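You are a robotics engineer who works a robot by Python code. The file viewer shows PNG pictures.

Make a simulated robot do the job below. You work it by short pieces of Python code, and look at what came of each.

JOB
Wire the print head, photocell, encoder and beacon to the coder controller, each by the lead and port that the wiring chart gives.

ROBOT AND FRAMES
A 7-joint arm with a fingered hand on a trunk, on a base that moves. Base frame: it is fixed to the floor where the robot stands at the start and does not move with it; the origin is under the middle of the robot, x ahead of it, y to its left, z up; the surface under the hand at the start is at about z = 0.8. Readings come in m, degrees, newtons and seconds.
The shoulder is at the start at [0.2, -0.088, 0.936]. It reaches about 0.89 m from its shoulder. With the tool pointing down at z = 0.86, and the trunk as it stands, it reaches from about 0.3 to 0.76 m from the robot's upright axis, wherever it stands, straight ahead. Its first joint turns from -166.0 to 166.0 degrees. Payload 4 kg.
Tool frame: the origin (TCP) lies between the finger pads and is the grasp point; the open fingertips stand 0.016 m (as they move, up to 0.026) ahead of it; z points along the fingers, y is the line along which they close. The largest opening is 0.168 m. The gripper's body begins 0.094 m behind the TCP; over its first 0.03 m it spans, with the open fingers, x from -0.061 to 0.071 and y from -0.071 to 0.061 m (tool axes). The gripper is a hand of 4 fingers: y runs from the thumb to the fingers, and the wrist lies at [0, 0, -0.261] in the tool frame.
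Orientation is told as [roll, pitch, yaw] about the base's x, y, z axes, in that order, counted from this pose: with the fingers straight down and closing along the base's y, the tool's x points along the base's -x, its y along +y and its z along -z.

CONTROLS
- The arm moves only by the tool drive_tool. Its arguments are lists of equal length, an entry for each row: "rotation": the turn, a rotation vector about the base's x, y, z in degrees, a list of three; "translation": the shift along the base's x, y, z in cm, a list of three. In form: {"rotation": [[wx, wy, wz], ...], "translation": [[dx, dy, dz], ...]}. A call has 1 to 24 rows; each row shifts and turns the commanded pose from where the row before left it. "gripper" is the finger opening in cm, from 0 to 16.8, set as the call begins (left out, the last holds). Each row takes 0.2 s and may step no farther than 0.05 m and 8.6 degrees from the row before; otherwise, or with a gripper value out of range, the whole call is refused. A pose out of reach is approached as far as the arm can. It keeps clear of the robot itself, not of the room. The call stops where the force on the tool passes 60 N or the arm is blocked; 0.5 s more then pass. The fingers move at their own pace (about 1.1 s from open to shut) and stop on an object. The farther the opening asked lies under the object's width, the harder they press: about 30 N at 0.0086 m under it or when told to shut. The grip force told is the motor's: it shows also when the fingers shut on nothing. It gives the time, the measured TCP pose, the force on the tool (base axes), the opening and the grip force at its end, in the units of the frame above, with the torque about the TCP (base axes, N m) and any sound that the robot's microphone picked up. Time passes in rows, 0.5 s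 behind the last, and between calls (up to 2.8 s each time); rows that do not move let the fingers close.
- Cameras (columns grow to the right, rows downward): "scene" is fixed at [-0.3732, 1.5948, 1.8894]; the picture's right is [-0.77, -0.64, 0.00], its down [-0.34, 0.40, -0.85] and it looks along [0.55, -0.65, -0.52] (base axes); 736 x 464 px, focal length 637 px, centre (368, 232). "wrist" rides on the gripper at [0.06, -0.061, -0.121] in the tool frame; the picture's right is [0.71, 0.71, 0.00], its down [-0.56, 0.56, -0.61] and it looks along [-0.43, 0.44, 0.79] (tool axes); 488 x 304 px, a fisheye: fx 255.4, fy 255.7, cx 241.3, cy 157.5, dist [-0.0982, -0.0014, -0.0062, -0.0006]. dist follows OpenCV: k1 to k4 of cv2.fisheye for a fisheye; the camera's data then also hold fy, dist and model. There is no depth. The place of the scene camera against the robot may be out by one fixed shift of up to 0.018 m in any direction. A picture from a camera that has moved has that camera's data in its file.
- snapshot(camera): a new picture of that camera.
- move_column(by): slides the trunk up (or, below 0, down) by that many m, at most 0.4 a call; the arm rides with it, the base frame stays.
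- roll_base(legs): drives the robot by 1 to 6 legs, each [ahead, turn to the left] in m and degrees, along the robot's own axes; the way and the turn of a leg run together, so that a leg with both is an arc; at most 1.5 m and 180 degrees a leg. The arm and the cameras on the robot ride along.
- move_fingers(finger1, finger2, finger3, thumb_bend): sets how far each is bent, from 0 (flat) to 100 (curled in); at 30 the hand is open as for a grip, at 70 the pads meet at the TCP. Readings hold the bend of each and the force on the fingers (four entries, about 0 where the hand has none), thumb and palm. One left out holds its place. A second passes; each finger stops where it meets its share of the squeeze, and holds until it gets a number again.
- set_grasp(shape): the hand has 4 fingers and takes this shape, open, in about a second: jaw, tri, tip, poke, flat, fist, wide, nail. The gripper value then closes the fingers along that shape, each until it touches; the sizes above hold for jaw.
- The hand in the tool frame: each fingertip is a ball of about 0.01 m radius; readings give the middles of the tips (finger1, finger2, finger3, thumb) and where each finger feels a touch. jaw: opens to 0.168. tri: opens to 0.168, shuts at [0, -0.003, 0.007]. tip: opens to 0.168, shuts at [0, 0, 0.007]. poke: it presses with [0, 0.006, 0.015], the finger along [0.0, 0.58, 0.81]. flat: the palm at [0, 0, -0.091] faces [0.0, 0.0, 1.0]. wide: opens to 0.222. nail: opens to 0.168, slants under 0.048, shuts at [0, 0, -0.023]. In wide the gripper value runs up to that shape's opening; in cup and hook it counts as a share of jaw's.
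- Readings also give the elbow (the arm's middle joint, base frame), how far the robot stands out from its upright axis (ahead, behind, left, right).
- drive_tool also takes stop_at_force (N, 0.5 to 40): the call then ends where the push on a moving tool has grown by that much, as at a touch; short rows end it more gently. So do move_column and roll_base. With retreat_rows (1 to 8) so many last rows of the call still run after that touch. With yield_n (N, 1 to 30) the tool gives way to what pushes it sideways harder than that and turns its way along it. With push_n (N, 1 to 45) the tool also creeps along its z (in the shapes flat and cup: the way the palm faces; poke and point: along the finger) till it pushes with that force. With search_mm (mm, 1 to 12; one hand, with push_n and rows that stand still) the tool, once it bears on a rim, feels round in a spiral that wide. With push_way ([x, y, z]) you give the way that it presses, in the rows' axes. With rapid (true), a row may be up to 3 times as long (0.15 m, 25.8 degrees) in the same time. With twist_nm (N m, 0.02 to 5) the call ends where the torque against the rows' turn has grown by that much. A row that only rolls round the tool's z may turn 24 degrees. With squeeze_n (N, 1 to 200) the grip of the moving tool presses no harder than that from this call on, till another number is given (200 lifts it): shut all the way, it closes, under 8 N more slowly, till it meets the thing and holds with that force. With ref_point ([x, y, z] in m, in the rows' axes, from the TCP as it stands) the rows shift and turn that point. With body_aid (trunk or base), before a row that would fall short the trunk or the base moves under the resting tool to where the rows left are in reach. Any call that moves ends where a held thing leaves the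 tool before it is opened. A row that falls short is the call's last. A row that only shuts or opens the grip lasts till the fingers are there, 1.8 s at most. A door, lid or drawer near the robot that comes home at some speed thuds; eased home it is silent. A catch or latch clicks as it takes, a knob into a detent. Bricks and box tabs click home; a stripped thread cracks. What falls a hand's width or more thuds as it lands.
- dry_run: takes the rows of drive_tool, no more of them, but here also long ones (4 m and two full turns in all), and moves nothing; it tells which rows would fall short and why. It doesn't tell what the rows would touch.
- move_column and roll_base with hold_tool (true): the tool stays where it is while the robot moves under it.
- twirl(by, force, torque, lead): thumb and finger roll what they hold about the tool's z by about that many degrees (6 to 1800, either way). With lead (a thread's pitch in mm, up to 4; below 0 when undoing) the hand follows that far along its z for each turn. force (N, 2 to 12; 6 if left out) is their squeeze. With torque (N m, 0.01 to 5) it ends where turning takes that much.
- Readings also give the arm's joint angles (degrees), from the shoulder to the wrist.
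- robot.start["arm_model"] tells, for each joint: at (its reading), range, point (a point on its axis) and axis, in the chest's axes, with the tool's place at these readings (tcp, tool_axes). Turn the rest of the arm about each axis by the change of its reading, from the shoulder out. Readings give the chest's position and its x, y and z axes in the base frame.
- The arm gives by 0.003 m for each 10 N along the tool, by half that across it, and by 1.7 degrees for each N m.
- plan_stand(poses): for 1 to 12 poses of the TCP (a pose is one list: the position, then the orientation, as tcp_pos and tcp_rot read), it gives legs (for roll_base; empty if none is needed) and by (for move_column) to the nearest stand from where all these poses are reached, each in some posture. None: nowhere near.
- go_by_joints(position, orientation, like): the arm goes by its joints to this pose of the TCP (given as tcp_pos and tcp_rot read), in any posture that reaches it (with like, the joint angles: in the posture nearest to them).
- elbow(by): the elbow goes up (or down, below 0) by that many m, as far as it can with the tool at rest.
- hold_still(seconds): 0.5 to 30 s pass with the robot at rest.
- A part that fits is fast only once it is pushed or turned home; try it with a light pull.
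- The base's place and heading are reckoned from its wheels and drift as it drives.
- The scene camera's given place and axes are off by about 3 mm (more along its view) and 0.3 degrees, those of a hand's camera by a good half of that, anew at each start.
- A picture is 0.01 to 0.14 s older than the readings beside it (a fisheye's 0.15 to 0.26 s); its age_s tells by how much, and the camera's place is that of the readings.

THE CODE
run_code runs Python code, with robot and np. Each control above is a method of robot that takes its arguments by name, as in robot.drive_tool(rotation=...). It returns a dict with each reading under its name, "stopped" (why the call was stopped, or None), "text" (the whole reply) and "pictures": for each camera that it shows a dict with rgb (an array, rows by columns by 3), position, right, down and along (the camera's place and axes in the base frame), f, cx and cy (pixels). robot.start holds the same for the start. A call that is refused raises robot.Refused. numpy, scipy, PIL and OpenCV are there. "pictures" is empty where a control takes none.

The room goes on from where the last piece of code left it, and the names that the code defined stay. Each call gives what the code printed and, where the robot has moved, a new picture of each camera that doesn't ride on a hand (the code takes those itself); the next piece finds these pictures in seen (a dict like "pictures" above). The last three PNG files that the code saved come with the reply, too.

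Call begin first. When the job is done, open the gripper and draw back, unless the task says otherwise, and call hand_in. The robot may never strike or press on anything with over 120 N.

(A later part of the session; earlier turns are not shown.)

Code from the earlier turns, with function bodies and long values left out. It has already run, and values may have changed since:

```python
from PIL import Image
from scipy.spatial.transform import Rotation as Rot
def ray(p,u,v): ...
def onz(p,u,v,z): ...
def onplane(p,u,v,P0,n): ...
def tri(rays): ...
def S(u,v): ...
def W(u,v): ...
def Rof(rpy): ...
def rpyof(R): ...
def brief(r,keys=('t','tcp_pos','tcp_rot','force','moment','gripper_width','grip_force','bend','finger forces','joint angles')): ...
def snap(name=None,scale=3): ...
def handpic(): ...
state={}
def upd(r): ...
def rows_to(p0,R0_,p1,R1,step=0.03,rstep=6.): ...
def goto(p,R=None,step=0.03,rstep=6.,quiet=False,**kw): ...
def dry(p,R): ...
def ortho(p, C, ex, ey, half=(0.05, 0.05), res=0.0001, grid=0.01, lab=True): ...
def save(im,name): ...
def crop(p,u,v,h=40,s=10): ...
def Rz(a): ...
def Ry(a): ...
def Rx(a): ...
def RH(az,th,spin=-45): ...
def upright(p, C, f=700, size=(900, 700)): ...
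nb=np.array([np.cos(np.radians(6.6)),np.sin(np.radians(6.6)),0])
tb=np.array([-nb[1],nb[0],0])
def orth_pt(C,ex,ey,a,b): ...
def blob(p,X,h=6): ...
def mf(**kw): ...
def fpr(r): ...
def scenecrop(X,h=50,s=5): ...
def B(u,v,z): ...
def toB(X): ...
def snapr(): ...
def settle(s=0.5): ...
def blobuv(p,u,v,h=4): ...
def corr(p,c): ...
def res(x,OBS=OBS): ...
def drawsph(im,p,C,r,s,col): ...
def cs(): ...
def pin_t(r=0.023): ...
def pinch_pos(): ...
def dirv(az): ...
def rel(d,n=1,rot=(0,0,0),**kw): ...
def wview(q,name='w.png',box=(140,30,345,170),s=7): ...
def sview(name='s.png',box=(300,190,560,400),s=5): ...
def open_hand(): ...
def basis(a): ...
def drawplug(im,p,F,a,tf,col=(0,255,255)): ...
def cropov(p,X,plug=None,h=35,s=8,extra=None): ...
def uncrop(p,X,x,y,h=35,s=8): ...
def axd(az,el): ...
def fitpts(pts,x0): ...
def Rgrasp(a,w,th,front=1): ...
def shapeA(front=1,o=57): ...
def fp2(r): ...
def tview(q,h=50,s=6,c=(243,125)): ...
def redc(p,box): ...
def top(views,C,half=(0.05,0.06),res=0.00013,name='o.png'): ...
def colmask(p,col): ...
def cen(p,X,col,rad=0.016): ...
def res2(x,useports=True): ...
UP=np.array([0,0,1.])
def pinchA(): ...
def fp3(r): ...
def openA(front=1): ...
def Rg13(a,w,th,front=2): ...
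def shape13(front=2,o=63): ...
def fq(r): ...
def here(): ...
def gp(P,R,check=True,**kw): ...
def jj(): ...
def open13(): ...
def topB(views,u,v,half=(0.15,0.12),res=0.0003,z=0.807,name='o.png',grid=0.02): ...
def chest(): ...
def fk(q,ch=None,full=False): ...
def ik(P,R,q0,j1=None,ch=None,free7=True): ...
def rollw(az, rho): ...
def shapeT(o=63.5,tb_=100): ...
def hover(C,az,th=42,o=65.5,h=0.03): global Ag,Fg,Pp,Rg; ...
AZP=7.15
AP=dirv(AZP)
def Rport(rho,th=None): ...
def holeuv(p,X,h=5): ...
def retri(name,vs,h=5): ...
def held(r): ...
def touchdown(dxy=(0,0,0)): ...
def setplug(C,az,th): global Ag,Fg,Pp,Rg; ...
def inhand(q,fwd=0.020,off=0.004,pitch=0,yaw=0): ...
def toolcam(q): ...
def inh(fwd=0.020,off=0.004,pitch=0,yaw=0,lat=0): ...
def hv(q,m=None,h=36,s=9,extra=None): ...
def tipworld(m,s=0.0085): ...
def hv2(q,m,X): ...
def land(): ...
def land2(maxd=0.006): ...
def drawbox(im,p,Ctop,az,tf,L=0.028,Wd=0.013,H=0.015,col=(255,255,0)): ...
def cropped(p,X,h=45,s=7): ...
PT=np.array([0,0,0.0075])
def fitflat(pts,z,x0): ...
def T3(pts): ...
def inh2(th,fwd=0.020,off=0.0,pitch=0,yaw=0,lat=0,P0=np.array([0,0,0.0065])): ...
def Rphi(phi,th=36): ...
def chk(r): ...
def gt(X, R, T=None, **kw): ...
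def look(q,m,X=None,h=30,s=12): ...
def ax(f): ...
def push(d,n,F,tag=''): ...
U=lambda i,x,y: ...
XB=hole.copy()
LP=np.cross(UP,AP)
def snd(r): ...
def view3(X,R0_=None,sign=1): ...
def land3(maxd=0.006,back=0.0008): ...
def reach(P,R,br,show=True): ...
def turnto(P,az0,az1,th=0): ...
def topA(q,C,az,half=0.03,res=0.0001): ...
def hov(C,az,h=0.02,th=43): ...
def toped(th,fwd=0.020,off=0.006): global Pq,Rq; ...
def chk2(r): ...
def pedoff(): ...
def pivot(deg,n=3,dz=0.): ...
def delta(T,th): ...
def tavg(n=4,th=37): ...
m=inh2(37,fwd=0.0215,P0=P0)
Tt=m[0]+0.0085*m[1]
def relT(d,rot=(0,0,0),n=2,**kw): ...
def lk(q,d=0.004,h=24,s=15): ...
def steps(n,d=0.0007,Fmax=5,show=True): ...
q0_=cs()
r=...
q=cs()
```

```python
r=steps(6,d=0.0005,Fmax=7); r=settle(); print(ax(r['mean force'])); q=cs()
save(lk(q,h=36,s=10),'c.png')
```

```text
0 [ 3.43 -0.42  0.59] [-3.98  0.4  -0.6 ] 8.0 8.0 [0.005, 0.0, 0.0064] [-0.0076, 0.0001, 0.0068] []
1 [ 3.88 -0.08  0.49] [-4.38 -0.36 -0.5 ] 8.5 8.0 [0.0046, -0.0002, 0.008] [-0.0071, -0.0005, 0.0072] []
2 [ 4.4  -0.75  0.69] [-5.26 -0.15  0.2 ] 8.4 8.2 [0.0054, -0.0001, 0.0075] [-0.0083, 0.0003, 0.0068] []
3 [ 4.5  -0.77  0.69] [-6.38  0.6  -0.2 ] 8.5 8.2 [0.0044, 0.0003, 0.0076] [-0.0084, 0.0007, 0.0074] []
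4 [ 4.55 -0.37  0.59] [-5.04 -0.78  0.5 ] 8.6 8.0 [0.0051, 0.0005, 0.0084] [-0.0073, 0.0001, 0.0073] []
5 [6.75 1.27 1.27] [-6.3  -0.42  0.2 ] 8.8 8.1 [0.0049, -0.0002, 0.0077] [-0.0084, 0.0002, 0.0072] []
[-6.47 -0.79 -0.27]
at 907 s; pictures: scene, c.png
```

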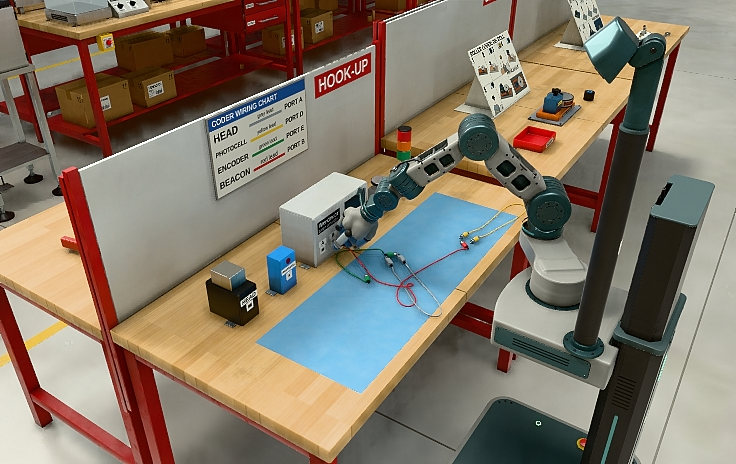

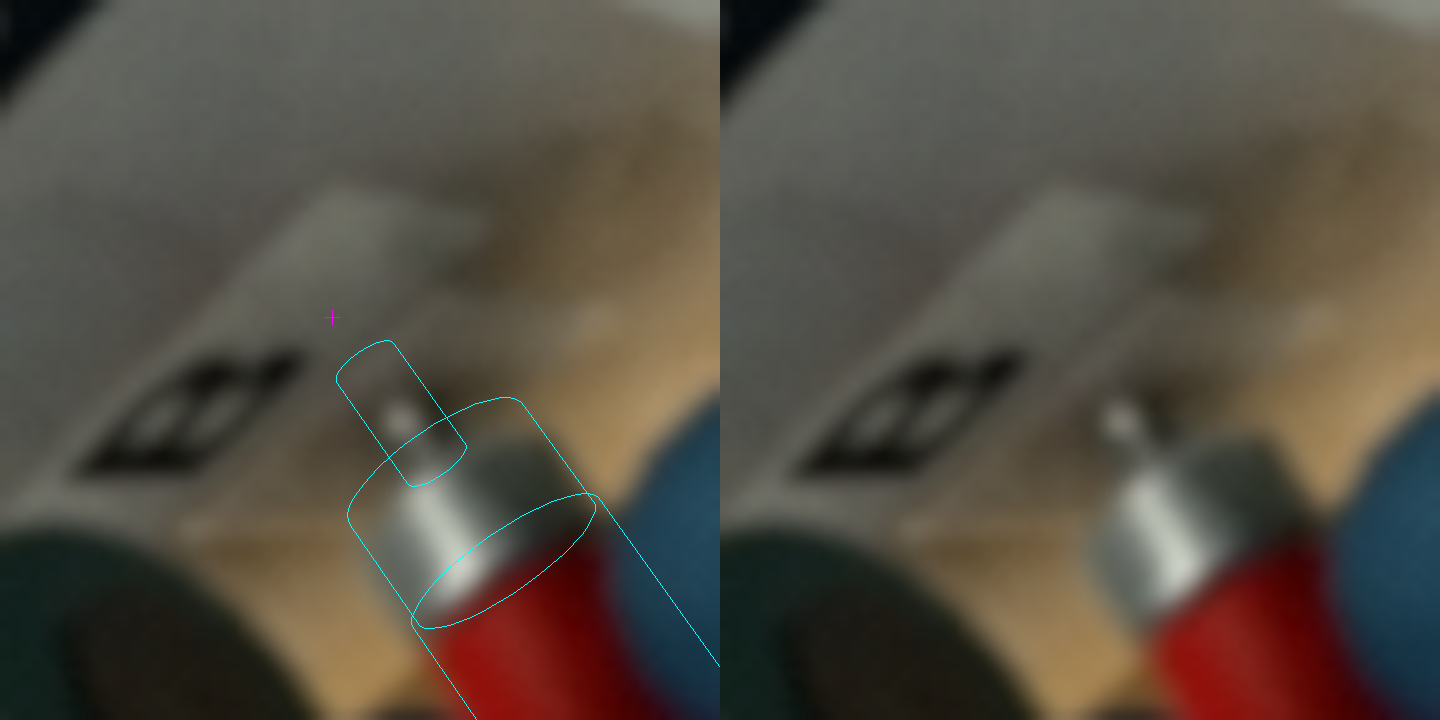

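```python
q0_=q
r=steps(6,d=0.0005,Fmax=10.5); r=settle(); print(ax(r['mean force'])); q=cs()
save(lk(q,h=36,s=10),'c.png')
```

```text
0 [6.75 1.27 1.37] [-7.29 -1.1  -0.1 ] 9.0 8.2 [0.0051, -0.0004, 0.0084] [-0.0088, 0.0003, 0.0068] []
1 [9.77 1.1  1.49] [-1.76  1.23 -0.7 ] 2.7 3.2 [0.0076, -0.0009, 0.0079] [-0.0062, -0.0005, 0.0081] []
2 [9.8  1.36 1.69] [-2.44  1.42  0.6 ] 6.2 7.5 [0.0083, 0.0007, 0.008] [-0.0041, -0.0007, 0.0082] []
3 [10.    1.28  1.69] [-4.12  0.92 -0.1 ] 6.4 7.8 [0.0089, -0.0008, 0.0078] [-0.0053, 0.0003, 0.0084] []
4 [10.    1.28  1.69] [-3.65  2.27 -0.4 ] 6.5 7.9 [0.0084, -0.0001, 0.0086] [-0.0053, 0.0003, 0.0078] []
5 [10.14  1.03  1.53] [-5.22  1.76  0.8 ] 6.3 8.4 [0.0087, -0.0001, 0.0073] [-0.0056, 0.0013, 0.0075] []
[-3.96  0.44 -0.06]
at 910 s; pictures: scene, c.png
```

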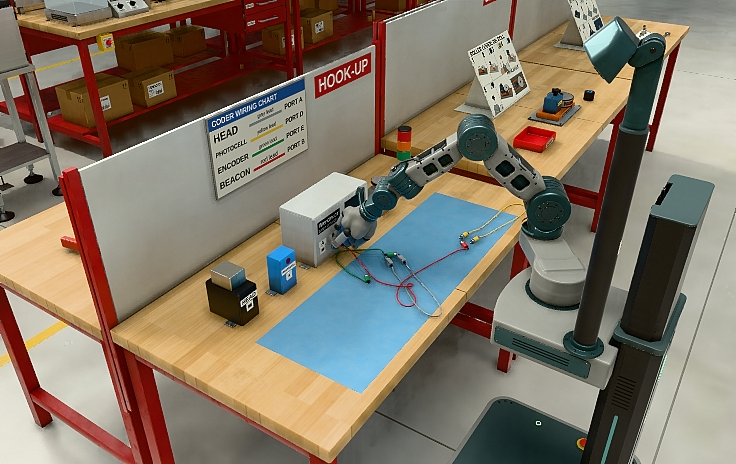

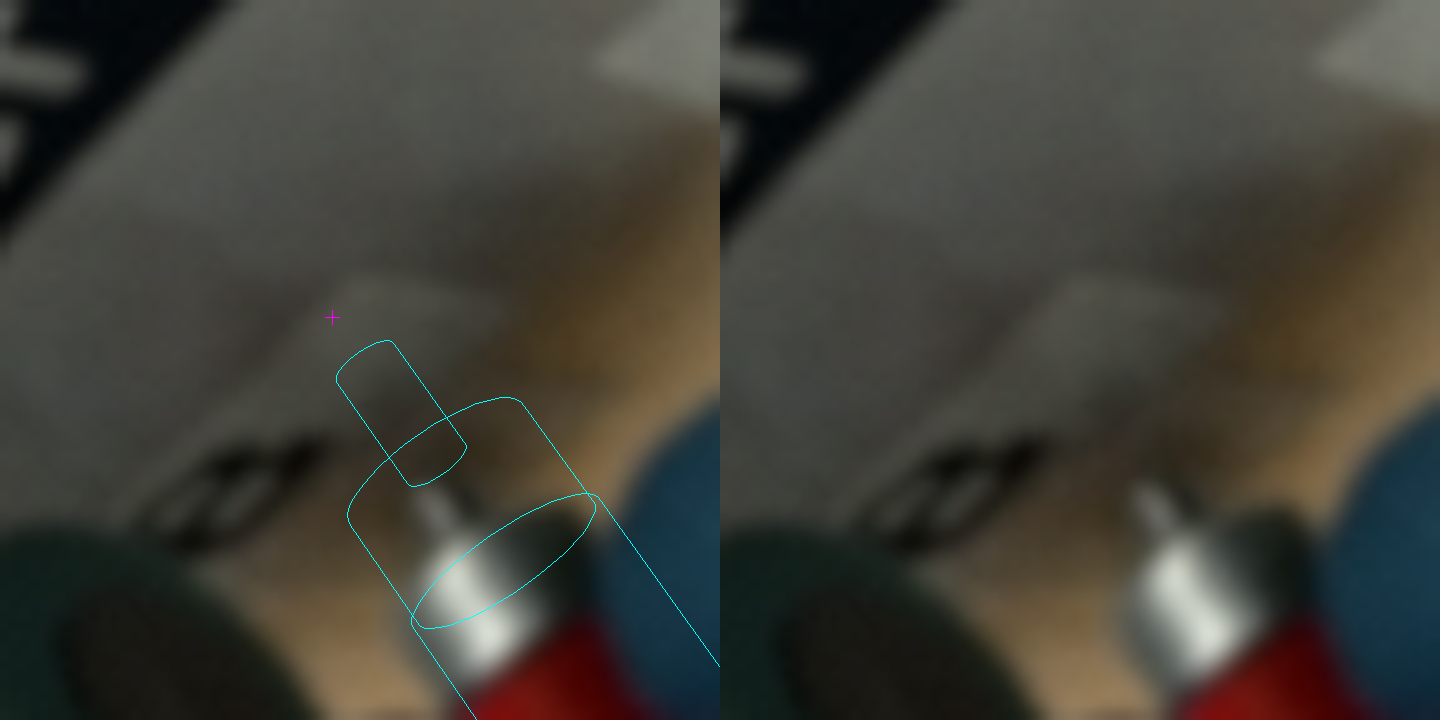

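```python
rel(-0.0012*AP); r=mf(finger1=62,finger3=62); fq(r)
rel(-0.012*AP,n=2); settle(); q1=cs()
rel(0.035*UP-0.01*AP,n=3); gp(XB-0.07*AP+0.03*tb+[0,0,0.035],Rport(25,37)); settle(); q2=cs()
vs=[q1,q2]; Cg=XB-0.02*AP
save(np.hstack([cropov(v,Cg,(XB-0.004*AP,AP),h=40,s=9,extra=[XB]) for v in vs]),'c.png')
def R4(th,spin=45,az=None): 
    return Rg13(dirv(AZP if az is None else az),UP,th,0)@Rot.from_euler('z',spin,degrees=True).as_matrix()
cp,cR=chest()
for back in (0,0.1,0.2):
  for th in (70,80):
    q,e=ik(XB-0.028*AP,R4(th),np.array([60,-100,40,120,20,-50,-110.]),ch=(cp-back*nb,cR)); P,RR,J=fk(q,(cp-back*nb,cR),full=True)
    print(back,th,np.round(q),round(e,2),[np.round(toB(j),2).tolist() for j in J[3:]])
print(dry(XB-0.028*AP,R4(80)))
```

```text
t=911.7 f1=(25.7,5.7) f3=(-25.4,7.4) F=0.1,0.0 oth=0.1,0.0 grip=0.0 ext=[-0.6, -0.2, -0.3] touch=None,None 
0 70 [  59. -102.   57.  104.   49.  -33.  -85.] 0.0 [[0.38, 0.3, 1.17], [0.46, 0.37, 0.98], [0.51, 0.34, 0.94], [0.57, 0.34, 0.91]]
0 80 [  63. -108.   69.   96.   63.  -39.  -74.] 0.01 [[0.38, 0.32, 1.12], [0.44, 0.38, 0.93], [0.49, 0.34, 0.89], [0.56, 0.34, 0.88]]
0.1 70 [  46.  -78.   60.   90.   36.  -32. -102.] 0.0 [[0.34, 0.29, 1.16], [0.46, 0.36, 0.99], [0.51, 0.34, 0.94], [0.57, 0.34, 0.91]]
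0.1 80 [ 50. -85.  71.  83.  47. -41. -93.] 0.0 [[0.34, 0.3, 1.11], [0.44, 0.37, 0.94], [0.49, 0.34, 0.89], [0.56, 0.34, 0.88]]
0.2 70 [  33.  -56.   69.   69.   23.  -25. -117.] 0.0 [[0.3, 0.28, 1.12], [0.45, 0.35, 0.99], [0.51, 0.34, 0.94], [0.57, 0.34, 0.91]]
0.2 80 [  33.  -57.   75.   67.   30.  -38. -111.] 0.0 [[0.3, 0.29, 1.09], [0.44, 0.36, 0.95], [0.49, 0.34, 0.89], [0.56, 0.34, 0.88]]
every row is in reach
fingertips at the last pose, as now bent (base frame): [[0.712, 0.407, 0.829], [0.657, 0.405, 0.871], [0.715, 0.444, 0.865], [0.68, 0.436, 0.838]]
at 916 s; pictures: scene, c.png
```

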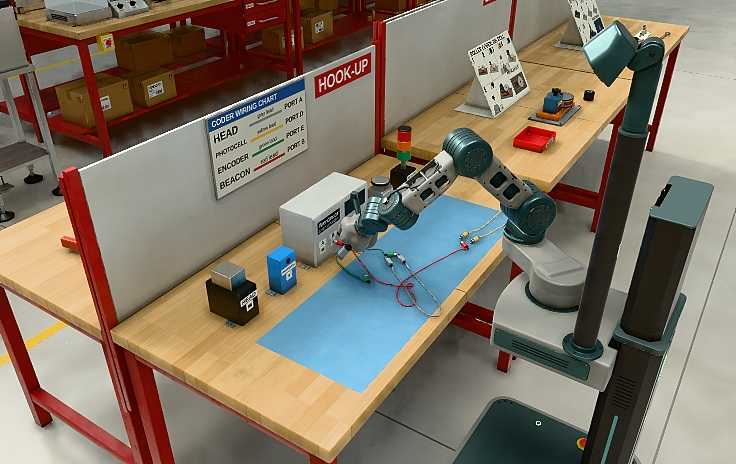

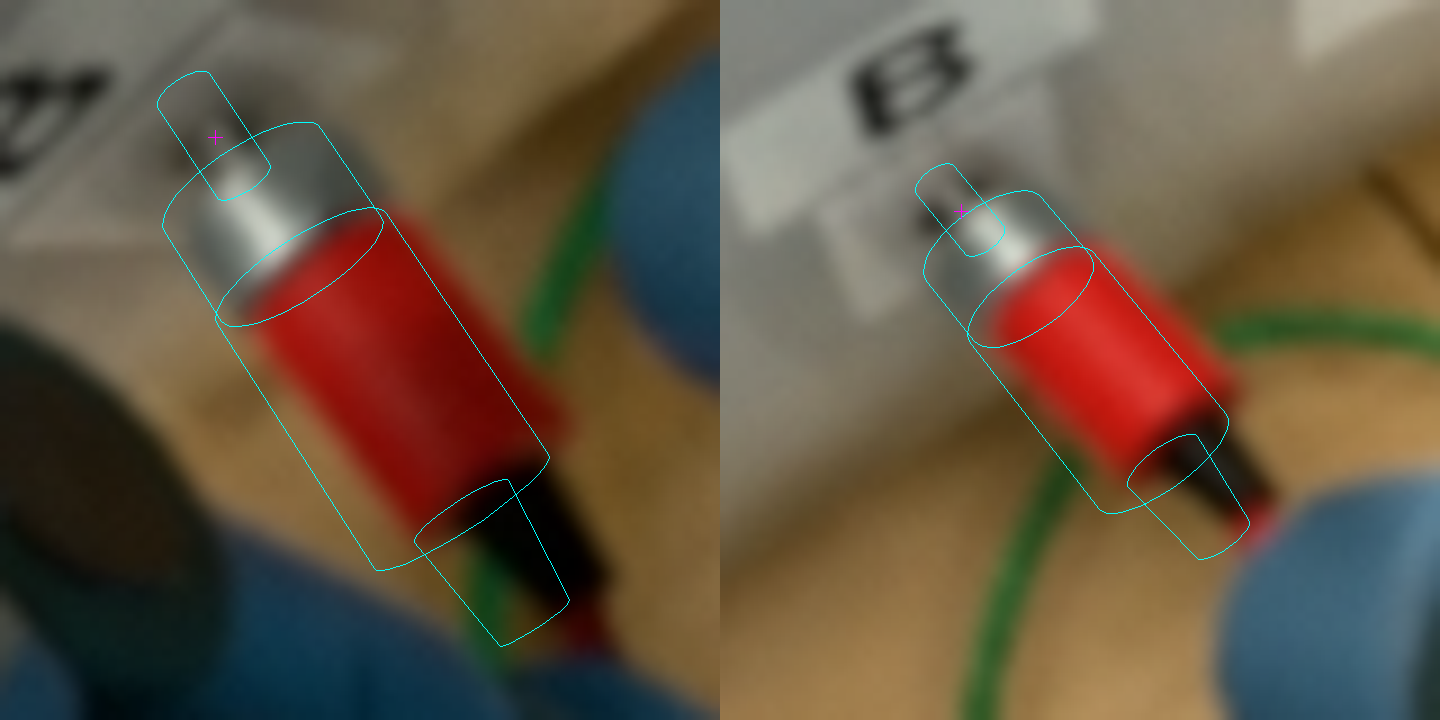

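```python
gp(B(0.62,0.34,0.97),Rport(0,37)); open13()
r=upd(robot.drive_tool(rotation=[[0,0,0]]*4,translation=[[0,0,0]]*4,gripper=4.4)); fpr(r)
R80=R4(80)
gp(B(0.70,0.342,0.96),R80,rstep=7); jj()
r=gp(XB-0.045*AP+[0,0,0.05],R80,step=0.01,stop_at_force=4); settle(); jj(); q=cs()
save(np.array(Image.fromarray(q['rgb']).resize((1464,912),Image.LANCZOS)),'w.png')
ps=sview('s.png',(290,180,530,350),5)
```

```text
[60.0, 59.0, 59.0, 60.0] [0.0, 0.0, 0.0, 0.0, 0.1, 0.1] [[0.0309, 0.0001, 0.0076], [0.0003, 0.0327, 0.0074], [-0.0326, -0.0001, 0.007], [-0.0002, -0.032, 0.0066]] 0.0422 0.0
J [70.4, -121.8, 45.3, 114.1, 63.4, -31.9, -76.5] elbow [0.2721, 0.3209, 1.2185] pinchB [0.7004 0.3415 0.9607]
J [68.5, -116.3, 60.4, 101.6, 62.7, -35.3, -75.9] elbow [0.3098, 0.344, 1.1692] pinchB [0.7349 0.3434 0.9001]
at 932 s; pictures: scene, w.png, s.png
```

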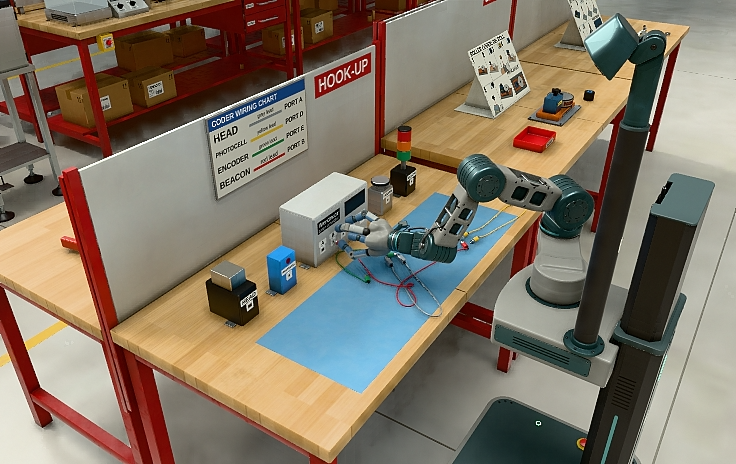

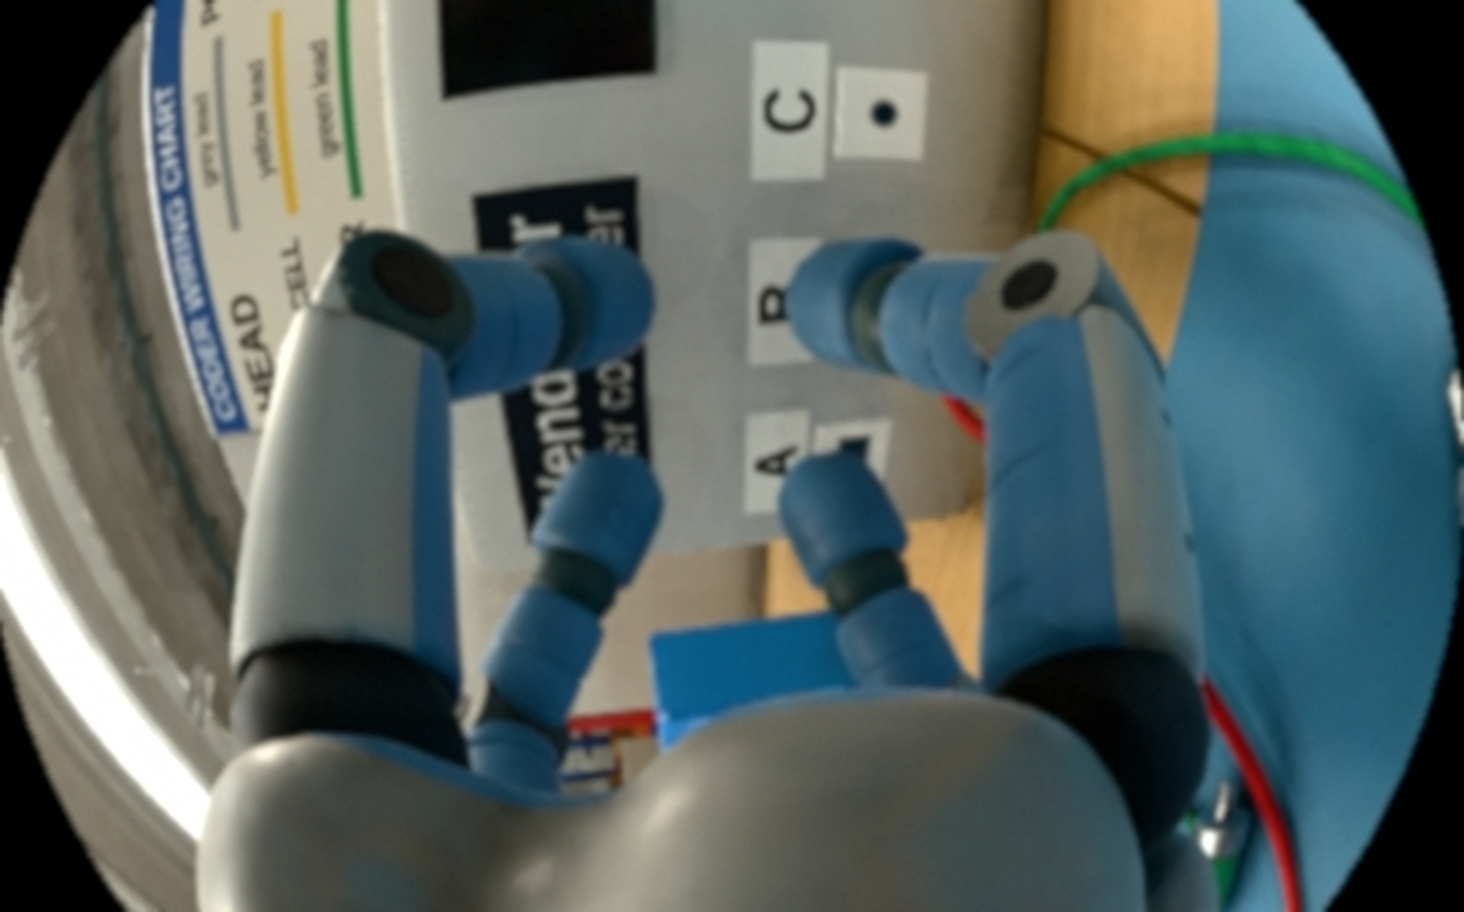

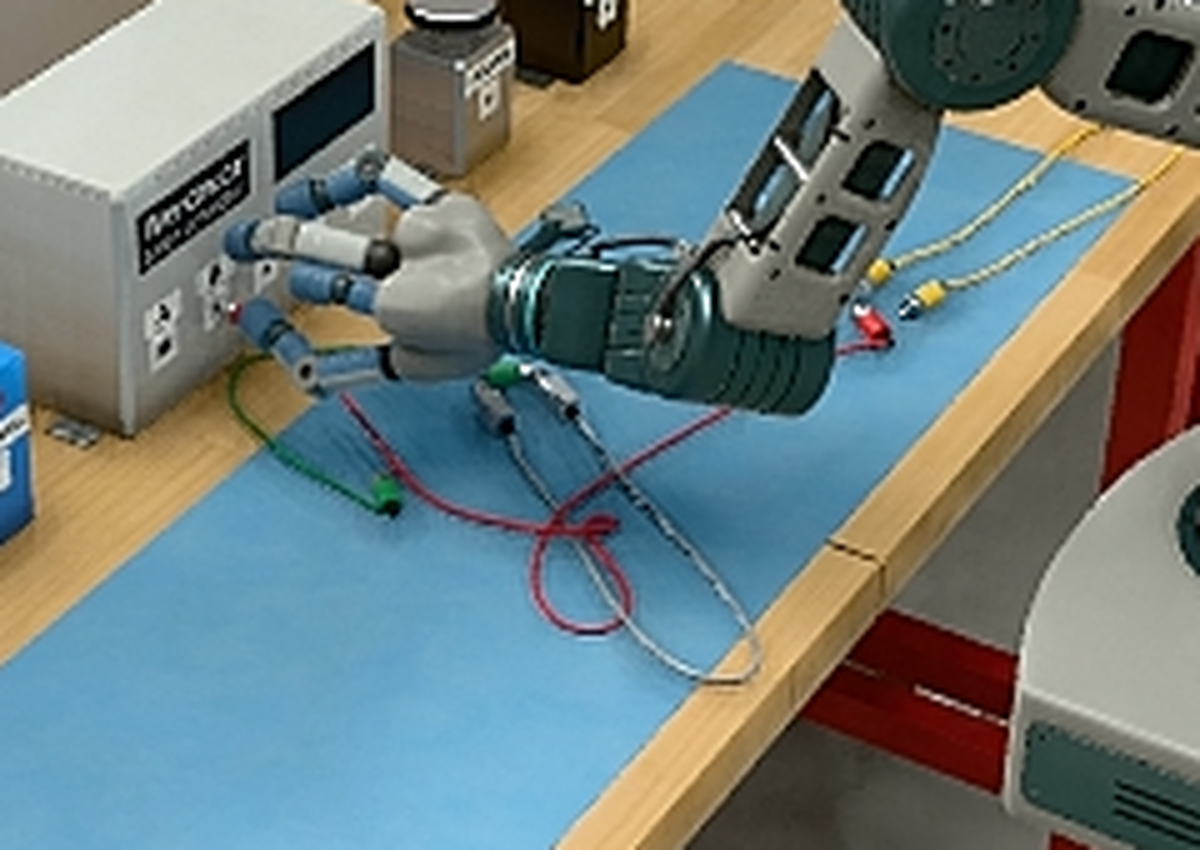

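```python
c=toolcam(q)
for nm,(x,y) in dict(cap=(1030,285),outer=(1100,265),base=(1205,740),tip=(860,300)).items():
    o,d=ray(c,x/3,y/3)
    for yy in (-0.009,0):
        X=o+d*(yy-o[1])/d[1]; print(nm,yy,np.round(X*1000,1))
for th in (70,75,80):
    R=R4(th); 
    for P in ([0.075,0.0,-0.04],[0.075,0.011,-0.04],[0.061,0.012,-0.1]): print(th,P,round((R@(np.array(P)-PT))[2]*1000,1),end=' | ')
    print()
```

```text
cap -0.009 [ 63.8  -9.  -40.4]
cap 0 [ 64.2   0.  -26. ]
outer -0.009 [ 72.4  -9.  -46.5]
outer 0 [ 74.4   0.  -33.1]
base -0.009 [  57.4   -9.  -101.6]
base 0 [ 56.7   0.  -98.1]
tip -0.009 [ 40.9  -9.  -13.1]
tip 0 [37.2  0.   6.2]
70 [0.075, 0.0, -0.04] -33.6 | 70 [0.075, 0.011, -0.04] -40.9 | 70 [0.061, 0.012, -0.1] -11.7 | 
75 [0.075, 0.0, -0.04] -38.9 | 75 [0.075, 0.011, -0.04] -46.4 | 75 [0.061, 0.012, -0.1] -22.0 | 
80 [0.075, 0.0, -0.04] -44.0 | 80 [0.075, 0.011, -0.04] -51.6 | 80 [0.061, 0.012, -0.1] -32.2 |
at 932 s; pictures: none, as the robot has not moved
```

```python
R75=R4(75)
r=upd(robot.drive_tool(rotation=[[0,0,0]]*2,translation=[[0,0,0]]*2,gripper=3.6))
Pj=XB-0.0325*AP
gp(Pj+[0,0,0.04],R75,step=0.01)
r=gp(Pj+[0,0,0.012],R75,step=0.004,stop_at_force=3); print(r['stopped'],r['finger forces'])
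r=gp(Pj,R75,step=0.002,stop_at_force=2.5); r=settle(); print(ax((here()-Pj)*1000),r['finger forces'],r.get('touch'),r['mean force']); q=cs()
c=toolcam(q)
save(np.hstack([cropov(c,np.array([0,0,0.012]),None,h=60,s=6,extra=[np.array([0,0,0.007])]),cropov(q,XB-0.02*AP,(XB-0.004*AP,AP),h=60,s=6)]),'c.png')
```

```text
None [0.0, 0.1, 0.0, 0.0, 0.0, 0.0]
[ 0.44  2.18 -0.48] [0.1, 0.1, 0.1, 0.0, 0.0, 0.0] None [0.18, -0.24, -0.34]
at 938 s; pictures: scene, c.png
```

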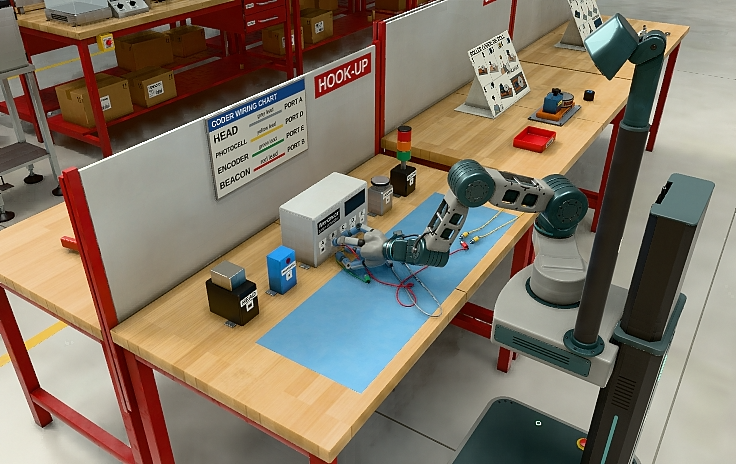

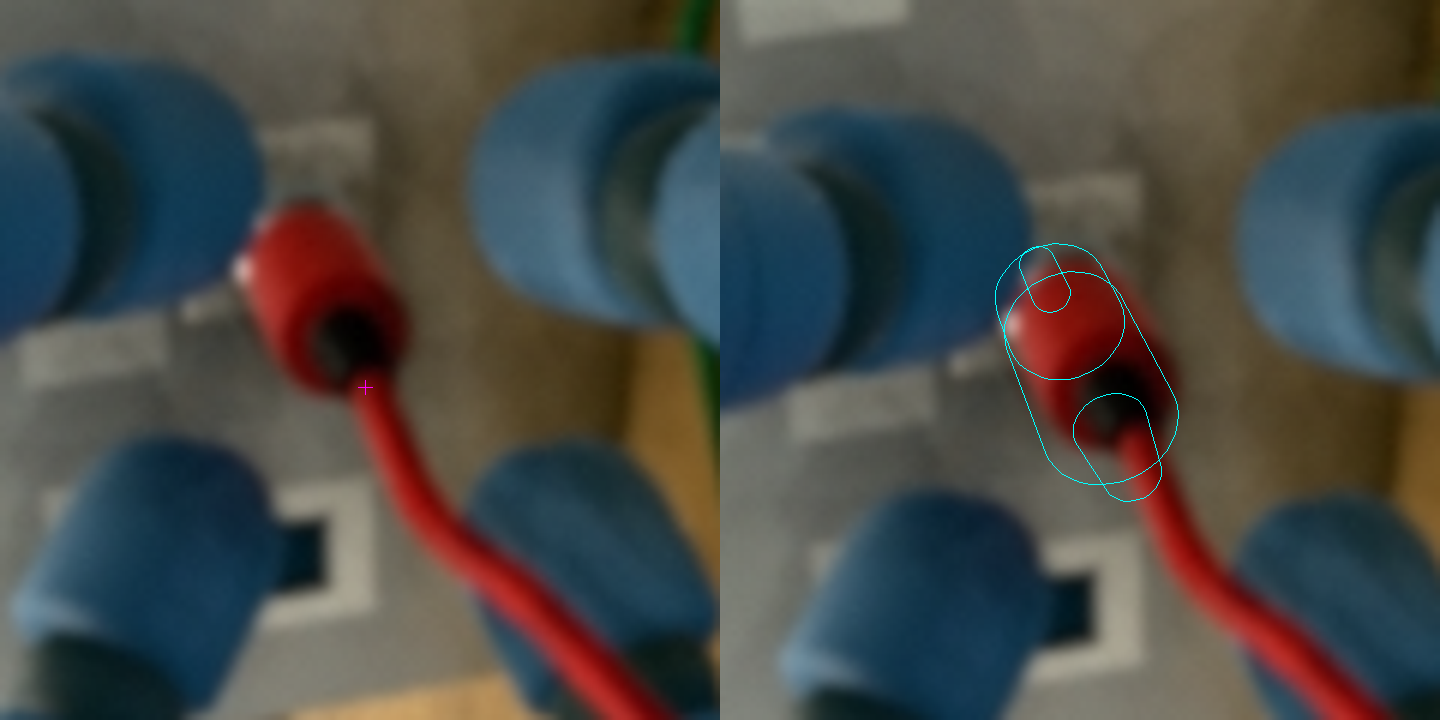

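```python
rel(-0.003*LP+0.001*UP,n=2); settle(); q0_=cs()
def grip(g,n=3,**kw): return upd(robot.drive_tool(rotation=[[0,0,0]]*n,translation=[[0,0,0]]*n,gripper=g,**kw))
def f4(r): print('t',r['t'],'w',r['gripper_width'],'g',r['grip_force'],'F',r['finger forces'],'ext',ax(r.get('mean force') or r['force']),'tips',np.round(np.array(r['fingertips'])*1000).astype(int).tolist(),'touch',[None if t is None else np.round(np.array(t)*1000).astype(int).tolist() for t in (r.get('touch') or [])],r['stopped'] or '')
r=grip(2.2); f4(r); q1=cs()
r=grip(0.6,squeeze_n=16); f4(r); r=settle(); f4(r); r=settle(); f4(r); q2=cs()
def cv4(q): return cropov(toolcam(q),np.array([0,0,0.012]),None,h=40,s=6,extra=[np.array([0,0,0.007])])
save(np.hstack([cv4(x) for x in (q0_,q1,q2)]),'c.png')
```

```text
t 940.7 w 0.023 g 0.0 F [0.0, 0.0, 0.1, 0.0, 0.1, 0.0] ext [ 0.01 -0.1  -0.01] tips [[21, 0, 7], [1, 20, 7], [-19, 0, 6], [0, -20, 6]] touch [] 
t 942.1 w 0.0128 g 16.5 F [14.1, 12.8, 13.8, 0.1, 12.0, 0.1] ext [-0.05  0.13 -0.04] tips [[12, 0, 7], [0, 13, 6], [-14, 0, 6], [0, -14, 5]] touch [[7, -1, 7], [0, 6, 7], [-7, 0, 8], [0, -7, 7]] 
t 942.6 w 0.0128 g 16.2 F [14.2, 12.8, 13.8, 0.0, 12.1, 0.0] ext [ 1.01  0.11 -0.24] tips [[12, 0, 7], [0, 13, 6], [-14, 0, 6], [0, -14, 5]] touch [[6, 0, 8], [0, 5, 7], [-8, 0, 7], [0, -7, 6]] 
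t 943.1 w 0.0128 g 15.8 F [14.1, 12.7, 13.8, 0.0, 12.1, 0.0] ext [ 1.04 -0.1  -0.04] tips [[12, 0, 7], [0, 13, 6], [-14, 0, 6], [0, -14, 5]] touch [[7, 0, 9], [0, 6, 6], [-7, 0, 8], [0, -8, 6]]
at 943 s; pictures: scene, c.png
```

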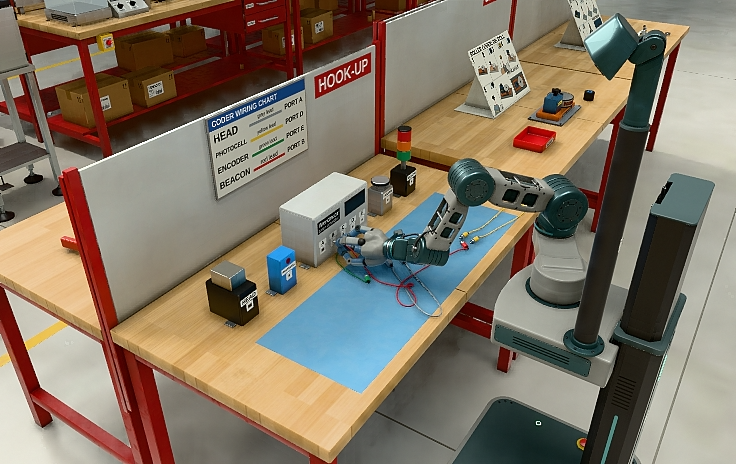

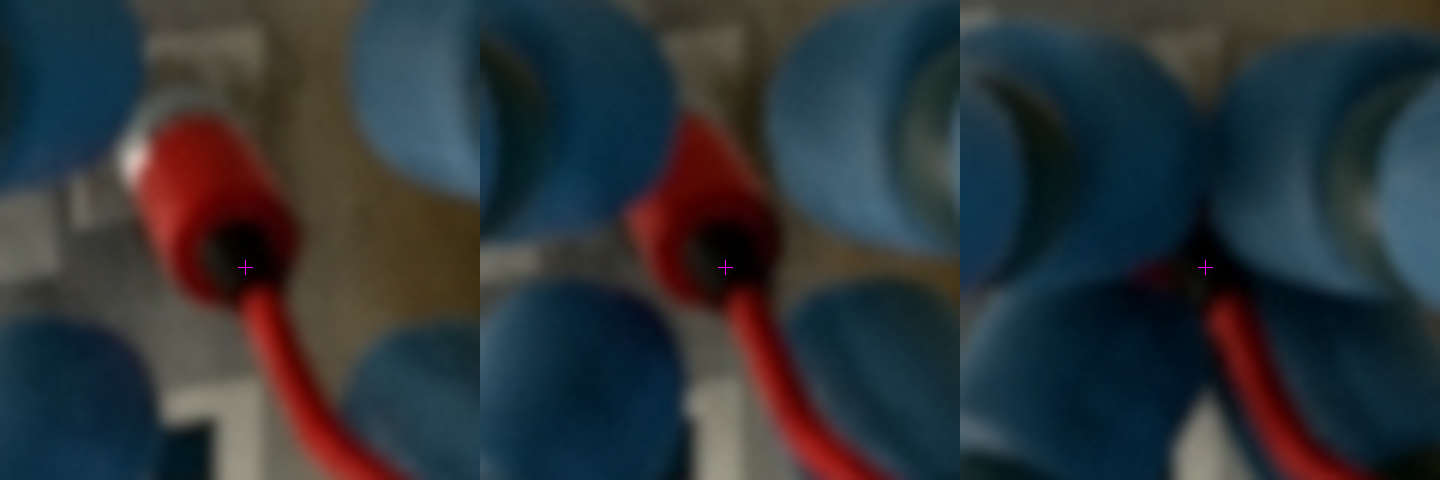

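```python
def steps4(n,d=0.0006,Fmax=22):
    for i in range(n):
        r=rel(d*AP,n=1); F=ax(r['force'])
        print(i,ax((here()-XH)*1000),F,r['finger forces'],[s for s in snd(r) if not s.startswith('joints allow')])
        if abs(F[0])>Fmax or r['stopped']: break
    return r
XH=XB.copy()
r=steps4(18,Fmax=20); r=settle(); f4(r)
```

```text
0 [-31.34  -1.74   1.12] [ 0.41  0.86 -0.2 ] [14.0, 12.6, 13.8, 0.0, 12.1, 0.0] []
1 [-31.34  -1.74   1.62] [1.2  0.76 0.3 ] [14.7, 13.2, 13.6, 0.1, 12.0, 0.0] []
2 [-31.2   -1.46   1.4 ] [-2.08 -0.54 -0.6 ] [15.5, 13.5, 14.2, 0.0, 12.6, 0.0] []
3 [-30.35  -1.87   0.  ] [-3.47 -0.37  0.1 ] [15.8, 13.9, 14.6, 0.0, 12.9, 0.0] []
4 [-30.24  -1.77   0.  ] [-5.01 -0.58  0.1 ] [16.4, 14.4, 15.0, 0.0, 13.6, 0.0] []
5 [-30.23  -1.69  -0.1 ] [-5.73 -0.69  0.9 ] [16.2, 14.3, 14.9, 0.0, 13.5, 0.0] []
6 [-29.31  -1.59  -0.01] [-8.96  0.12  0.4 ] [16.8, 15.1, 15.5, 0.0, 13.9, 0.0] []
7 [-29.31  -1.59   0.09] [-8.24 -0.58  0.1 ] [16.8, 15.1, 15.6, 0.0, 13.9, 0.0] []
8 [-29.21  -1.6   -0.01] [-9.08 -0.88  0.  ] [16.8, 15.1, 15.6, 0.0, 14.0, 0.0] []
9 [-29.4   -2.29   0.09] [-11.37   0.12  -0.4 ] [17.2, 15.8, 16.4, 0.1, 14.5, 0.0] []
10 [-29.05  -1.91  -0.12] [-9.4  -1.04 -0.1 ] [16.6, 15.4, 15.7, 0.0, 14.5, 0.0] []
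11 [-29.07  -2.01  -0.02] [-9.27  0.05  0.7 ] [17.1, 15.5, 16.2, 0.0, 14.6, 0.0] []
12 [-28.85  -1.93  -0.22] [-12.07   0.2    0.3 ] [18.1, 15.8, 17.4, 0.0, 14.2, 0.0] []
13 [-28.84  -1.83  -0.22] [-11.89  -0.02  -0.5 ] [18.0, 15.8, 17.2, 0.1, 14.0, 0.0] []
14 [-26.56  -0.53   0.29] [-10.23  -0.43  -1.1 ] [17.8, 15.6, 16.5, 0.1, 13.7, 0.0] ['heard: snap']
15 [-26.46  -0.53   0.29] [-9.54  0.29 -0.4 ] [17.6, 15.2, 16.0, 0.0, 12.9, 0.1] []
16 [-26.39  -0.85  -0.61] [-9.94  0.34 -0.1 ] [17.6, 15.4, 16.3, 0.0, 13.0, 0.0] []
17 [-26.3   -0.86  -0.61] [-9.14 -0.57  0.3 ] [18.0, 15.5, 16.4, 0.1, 13.2, 0.0] []
t 951.7 w 0.0137 g 15.6 F [17.7, 15.6, 16.6, 0.1, 13.2, 0.0] ext [-9.68  0.25  0.14] tips [[12, 0, 7], [0, 13, 6], [-13, 0, 6], [0, -14, 5]] touch [[6, 1, 6], [0, 5, 6], [-7, 0, 6], [0, -8, 6]]
at 952 s; pictures: scene
```

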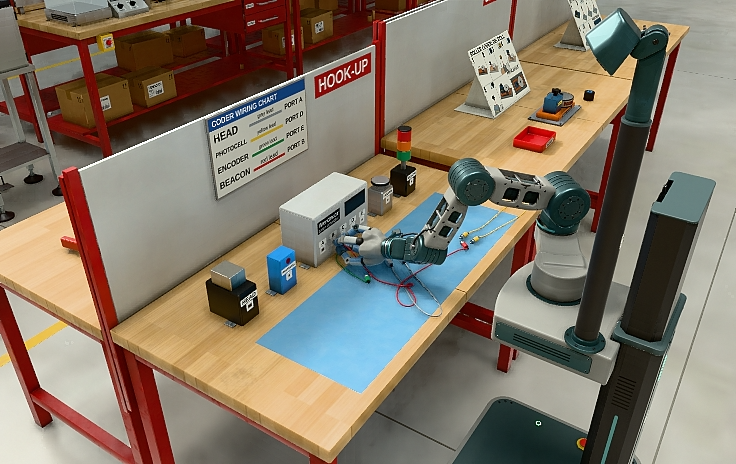

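```python
r=steps4(8,Fmax=16); r=settle(); f4(r)
r=rel(-0.004*AP,n=2); print(ax(r['force']))
r=steps4(8,d=-0.0007,Fmax=4.0) if ax(r['force'])[0]>-4 else None
r=settle(); f4(r); print(ax((here()-XH)*1000))
```

```text
0 [-26.06  -0.59  -0.71] [-12.04   0.4    0.4 ] [18.0, 15.9, 16.9, 0.0, 13.7, 0.1] []
1 [-26.06  -0.59  -0.61] [-12.45   0.35  -0.8 ] [18.0, 15.9, 17.2, 0.0, 13.7, 0.0] []
2 [-25.96  -0.58  -0.61] [-13.77   0.32  -0.1 ] [18.0, 16.3, 17.3, 0.0, 13.9, 0.0] []
3 [-23.82   0.46   0.19] [-15.41   0.12  -0.3 ] [18.6, 16.5, 17.5, 0.0, 14.3, 0.0] []
4 [-23.5    0.51   0.2 ] [-16.1    0.21   0.  ] [18.9, 15.8, 18.3, 0.0, 14.9, 0.1] []
t 955.7 w 0.0144 g 16.4 F [18.8, 15.7, 17.8, 0.0, 14.7, 0.0] ext [-16.17   0.03  -0.27] tips [[12, 0, 7], [0, 12, 5], [-13, 0, 5], [0, -14, 5]] touch [[7, 0, 7], [1, 6, 6], [-6, 0, 6], [0, -8, 6]] 
[-8.74  0.19  0.4 ]
t 957.1 w 0.0143 g 16.8 F [16.9, 14.5, 15.9, 0.1, 13.6, 0.0] ext [-7.46 -0.03 -0.18] tips [[12, 0, 7], [0, 12, 5], [-13, 0, 5], [0, -14, 5]] touch [[7, -1, 7], [0, 7, 5], [-7, 0, 8], [0, -8, 6]] 
[-24.     0.56   0.31]
at 957 s; pictures: scene
```

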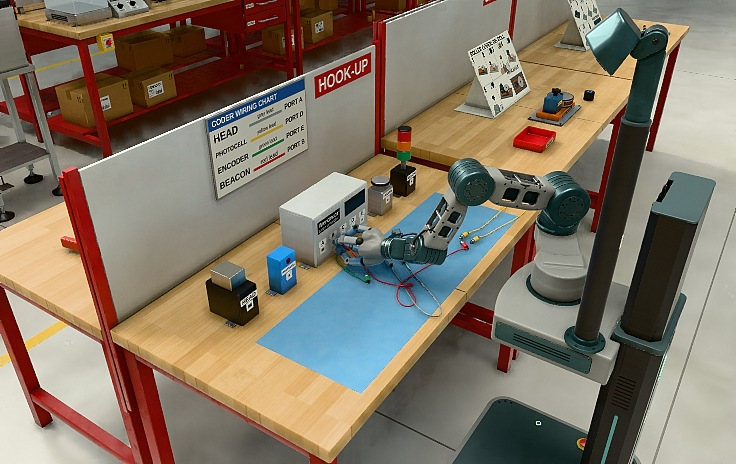

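```python
for i in range(12):
    r=rel(-0.0007*AP); F=ax(r['force']); print(F[0],[s for s in snd(r) if not s.startswith('joints allow')],end='; ')
    if F[0]>2.8: break
print(ax((here()-XH)*1000))
rel(0.001*AP); r=grip(3.6,n=4); f4(r); q1=cs()
r=rel(-0.008*AP,n=2); r=rel(0.05*UP,n=8,stop_at_force=4); print(r['stopped'])
gp(XB-0.08*AP+[0,0,0.06],R4(60,20)); gp(XB-0.06*AP+[0,0,0.045],R4(40,-35) if False else Rport(20,40)); settle(); q2=cs()
save(np.hstack([cv4(q1),cropov(q2,XB-0.02*AP,(XB,AP),h=40,s=6,extra=[XB]),cropov(q2,XB-0.02*AP,None,h=40,s=6)]),'c.png')
save(np.array(Image.fromarray(q2['rgb']).resize((976,608),Image.LANCZOS)),'w.png')
```

```text
-5.43 []; -4.61 []; -3.51 []; -2.37 []; -0.33 []; 1.3 []; 2.13 []; 5.47 []; [-26.9   -0.81  -0.64]
t 965.0 w 0.0365 g 0.1 F [0.1, 0.1, 0.0, 0.0, 0.1, 0.0] ext [0.61 0.38 0.06] tips [[28, 0, 6], [0, 28, 6], [-27, 0, 8], [1, -28, 7]] touch [] 
None
at 972 s; pictures: scene, c.png, w.png
```

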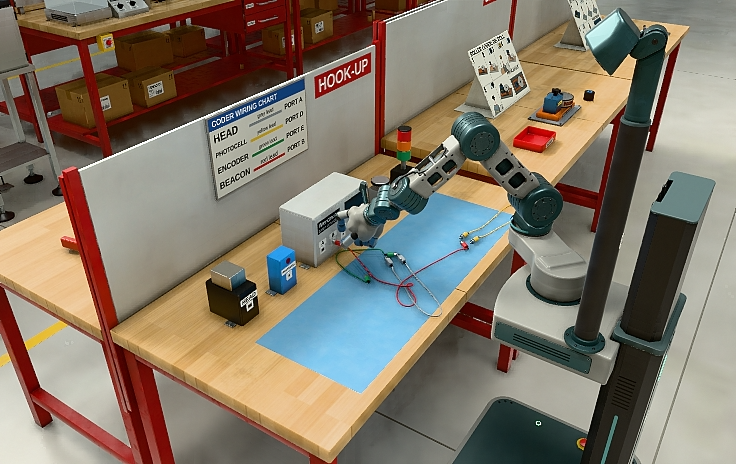

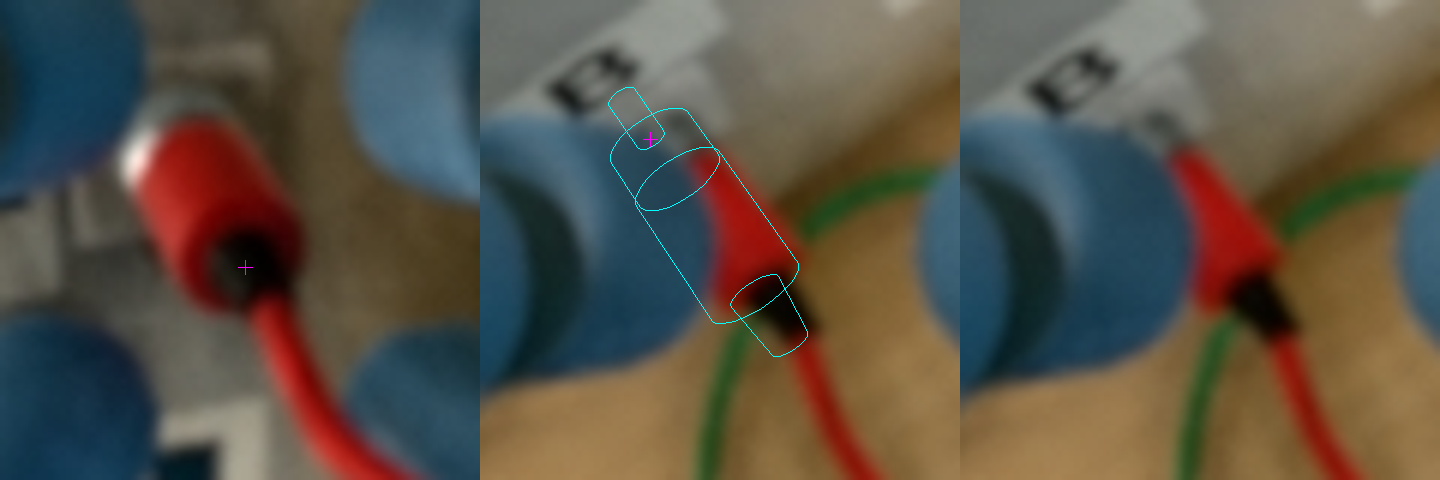

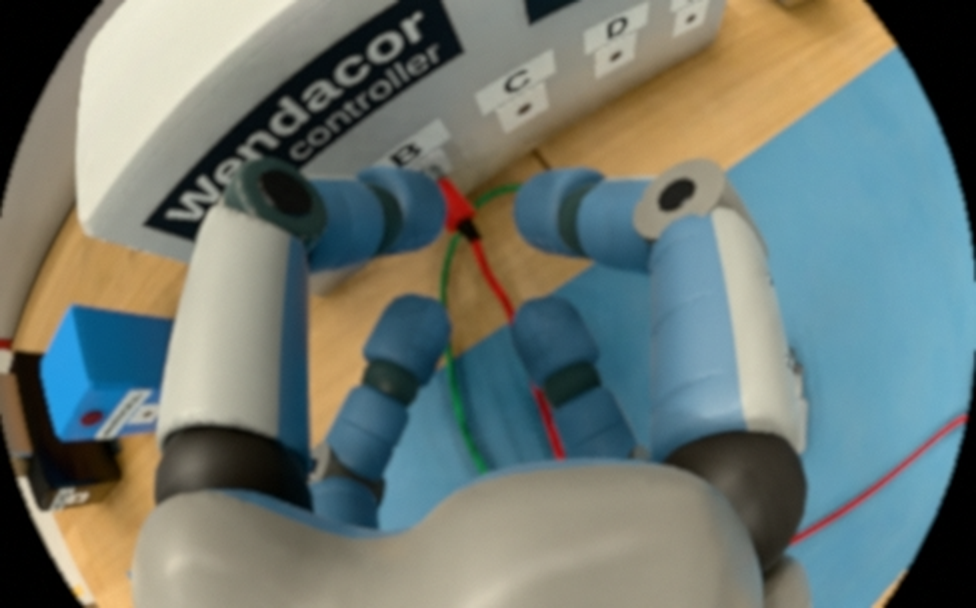

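```python
gp(B(0.62,0.30,0.96),Rg13(dirv(0),UP,10,0))
upd(robot.drive_tool(rotation=[[0,0,0]],translation=[[0,0,0]],squeeze_n=200))
shapeT(60)
turnto(B(0.62,0.26,0.93),0,-143)
gp(B(0.645,0.262,0.875),Rg13(dirv(-143),UP,22,0)); settle(); v1=cs(); jj()
gp(B(0.66,0.27,0.88),Rg13(dirv(-207),UP,25,0)); settle(); v2=cs(); jj()
topB([v1,v2],0.63,0.27,half=(0.07,0.07),res=0.0002,grid=0.01)
ps=sview('s.png',(290,200,500,350),6)
```

```text
[60.0, 100.0, 60.0, 99.0] [0.0, 0.1, 0.1, 0.0, 0.1, 0.0] [[0.0309, -0.0008, 0.0067], [0.0003, -0.0191, -0.0554], [-0.0312, -0.0003, 0.0071], [0.0006, 0.021, -0.0223]] 0.0318 0.0
J [41.7, -55.5, 18.6, 100.3, 0.1, 61.2, -16.4] elbow [0.3356, 0.2369, 1.304] pinchB [0.6191 0.2586 0.9322]
J [24.0, -41.2, 44.8, 75.1, 29.2, 80.0, -41.1] elbow [0.4383, 0.3268, 1.2306] pinchB [0.645  0.2631 0.8743]
J [-34.0, 46.7, 64.1, 39.8, 40.2, 103.2, -20.8] elbow [0.4653, 0.371, 1.1537] pinchB [0.6595 0.2694 0.8781]
at 995 s; pictures: scene, o.png, s.png
```

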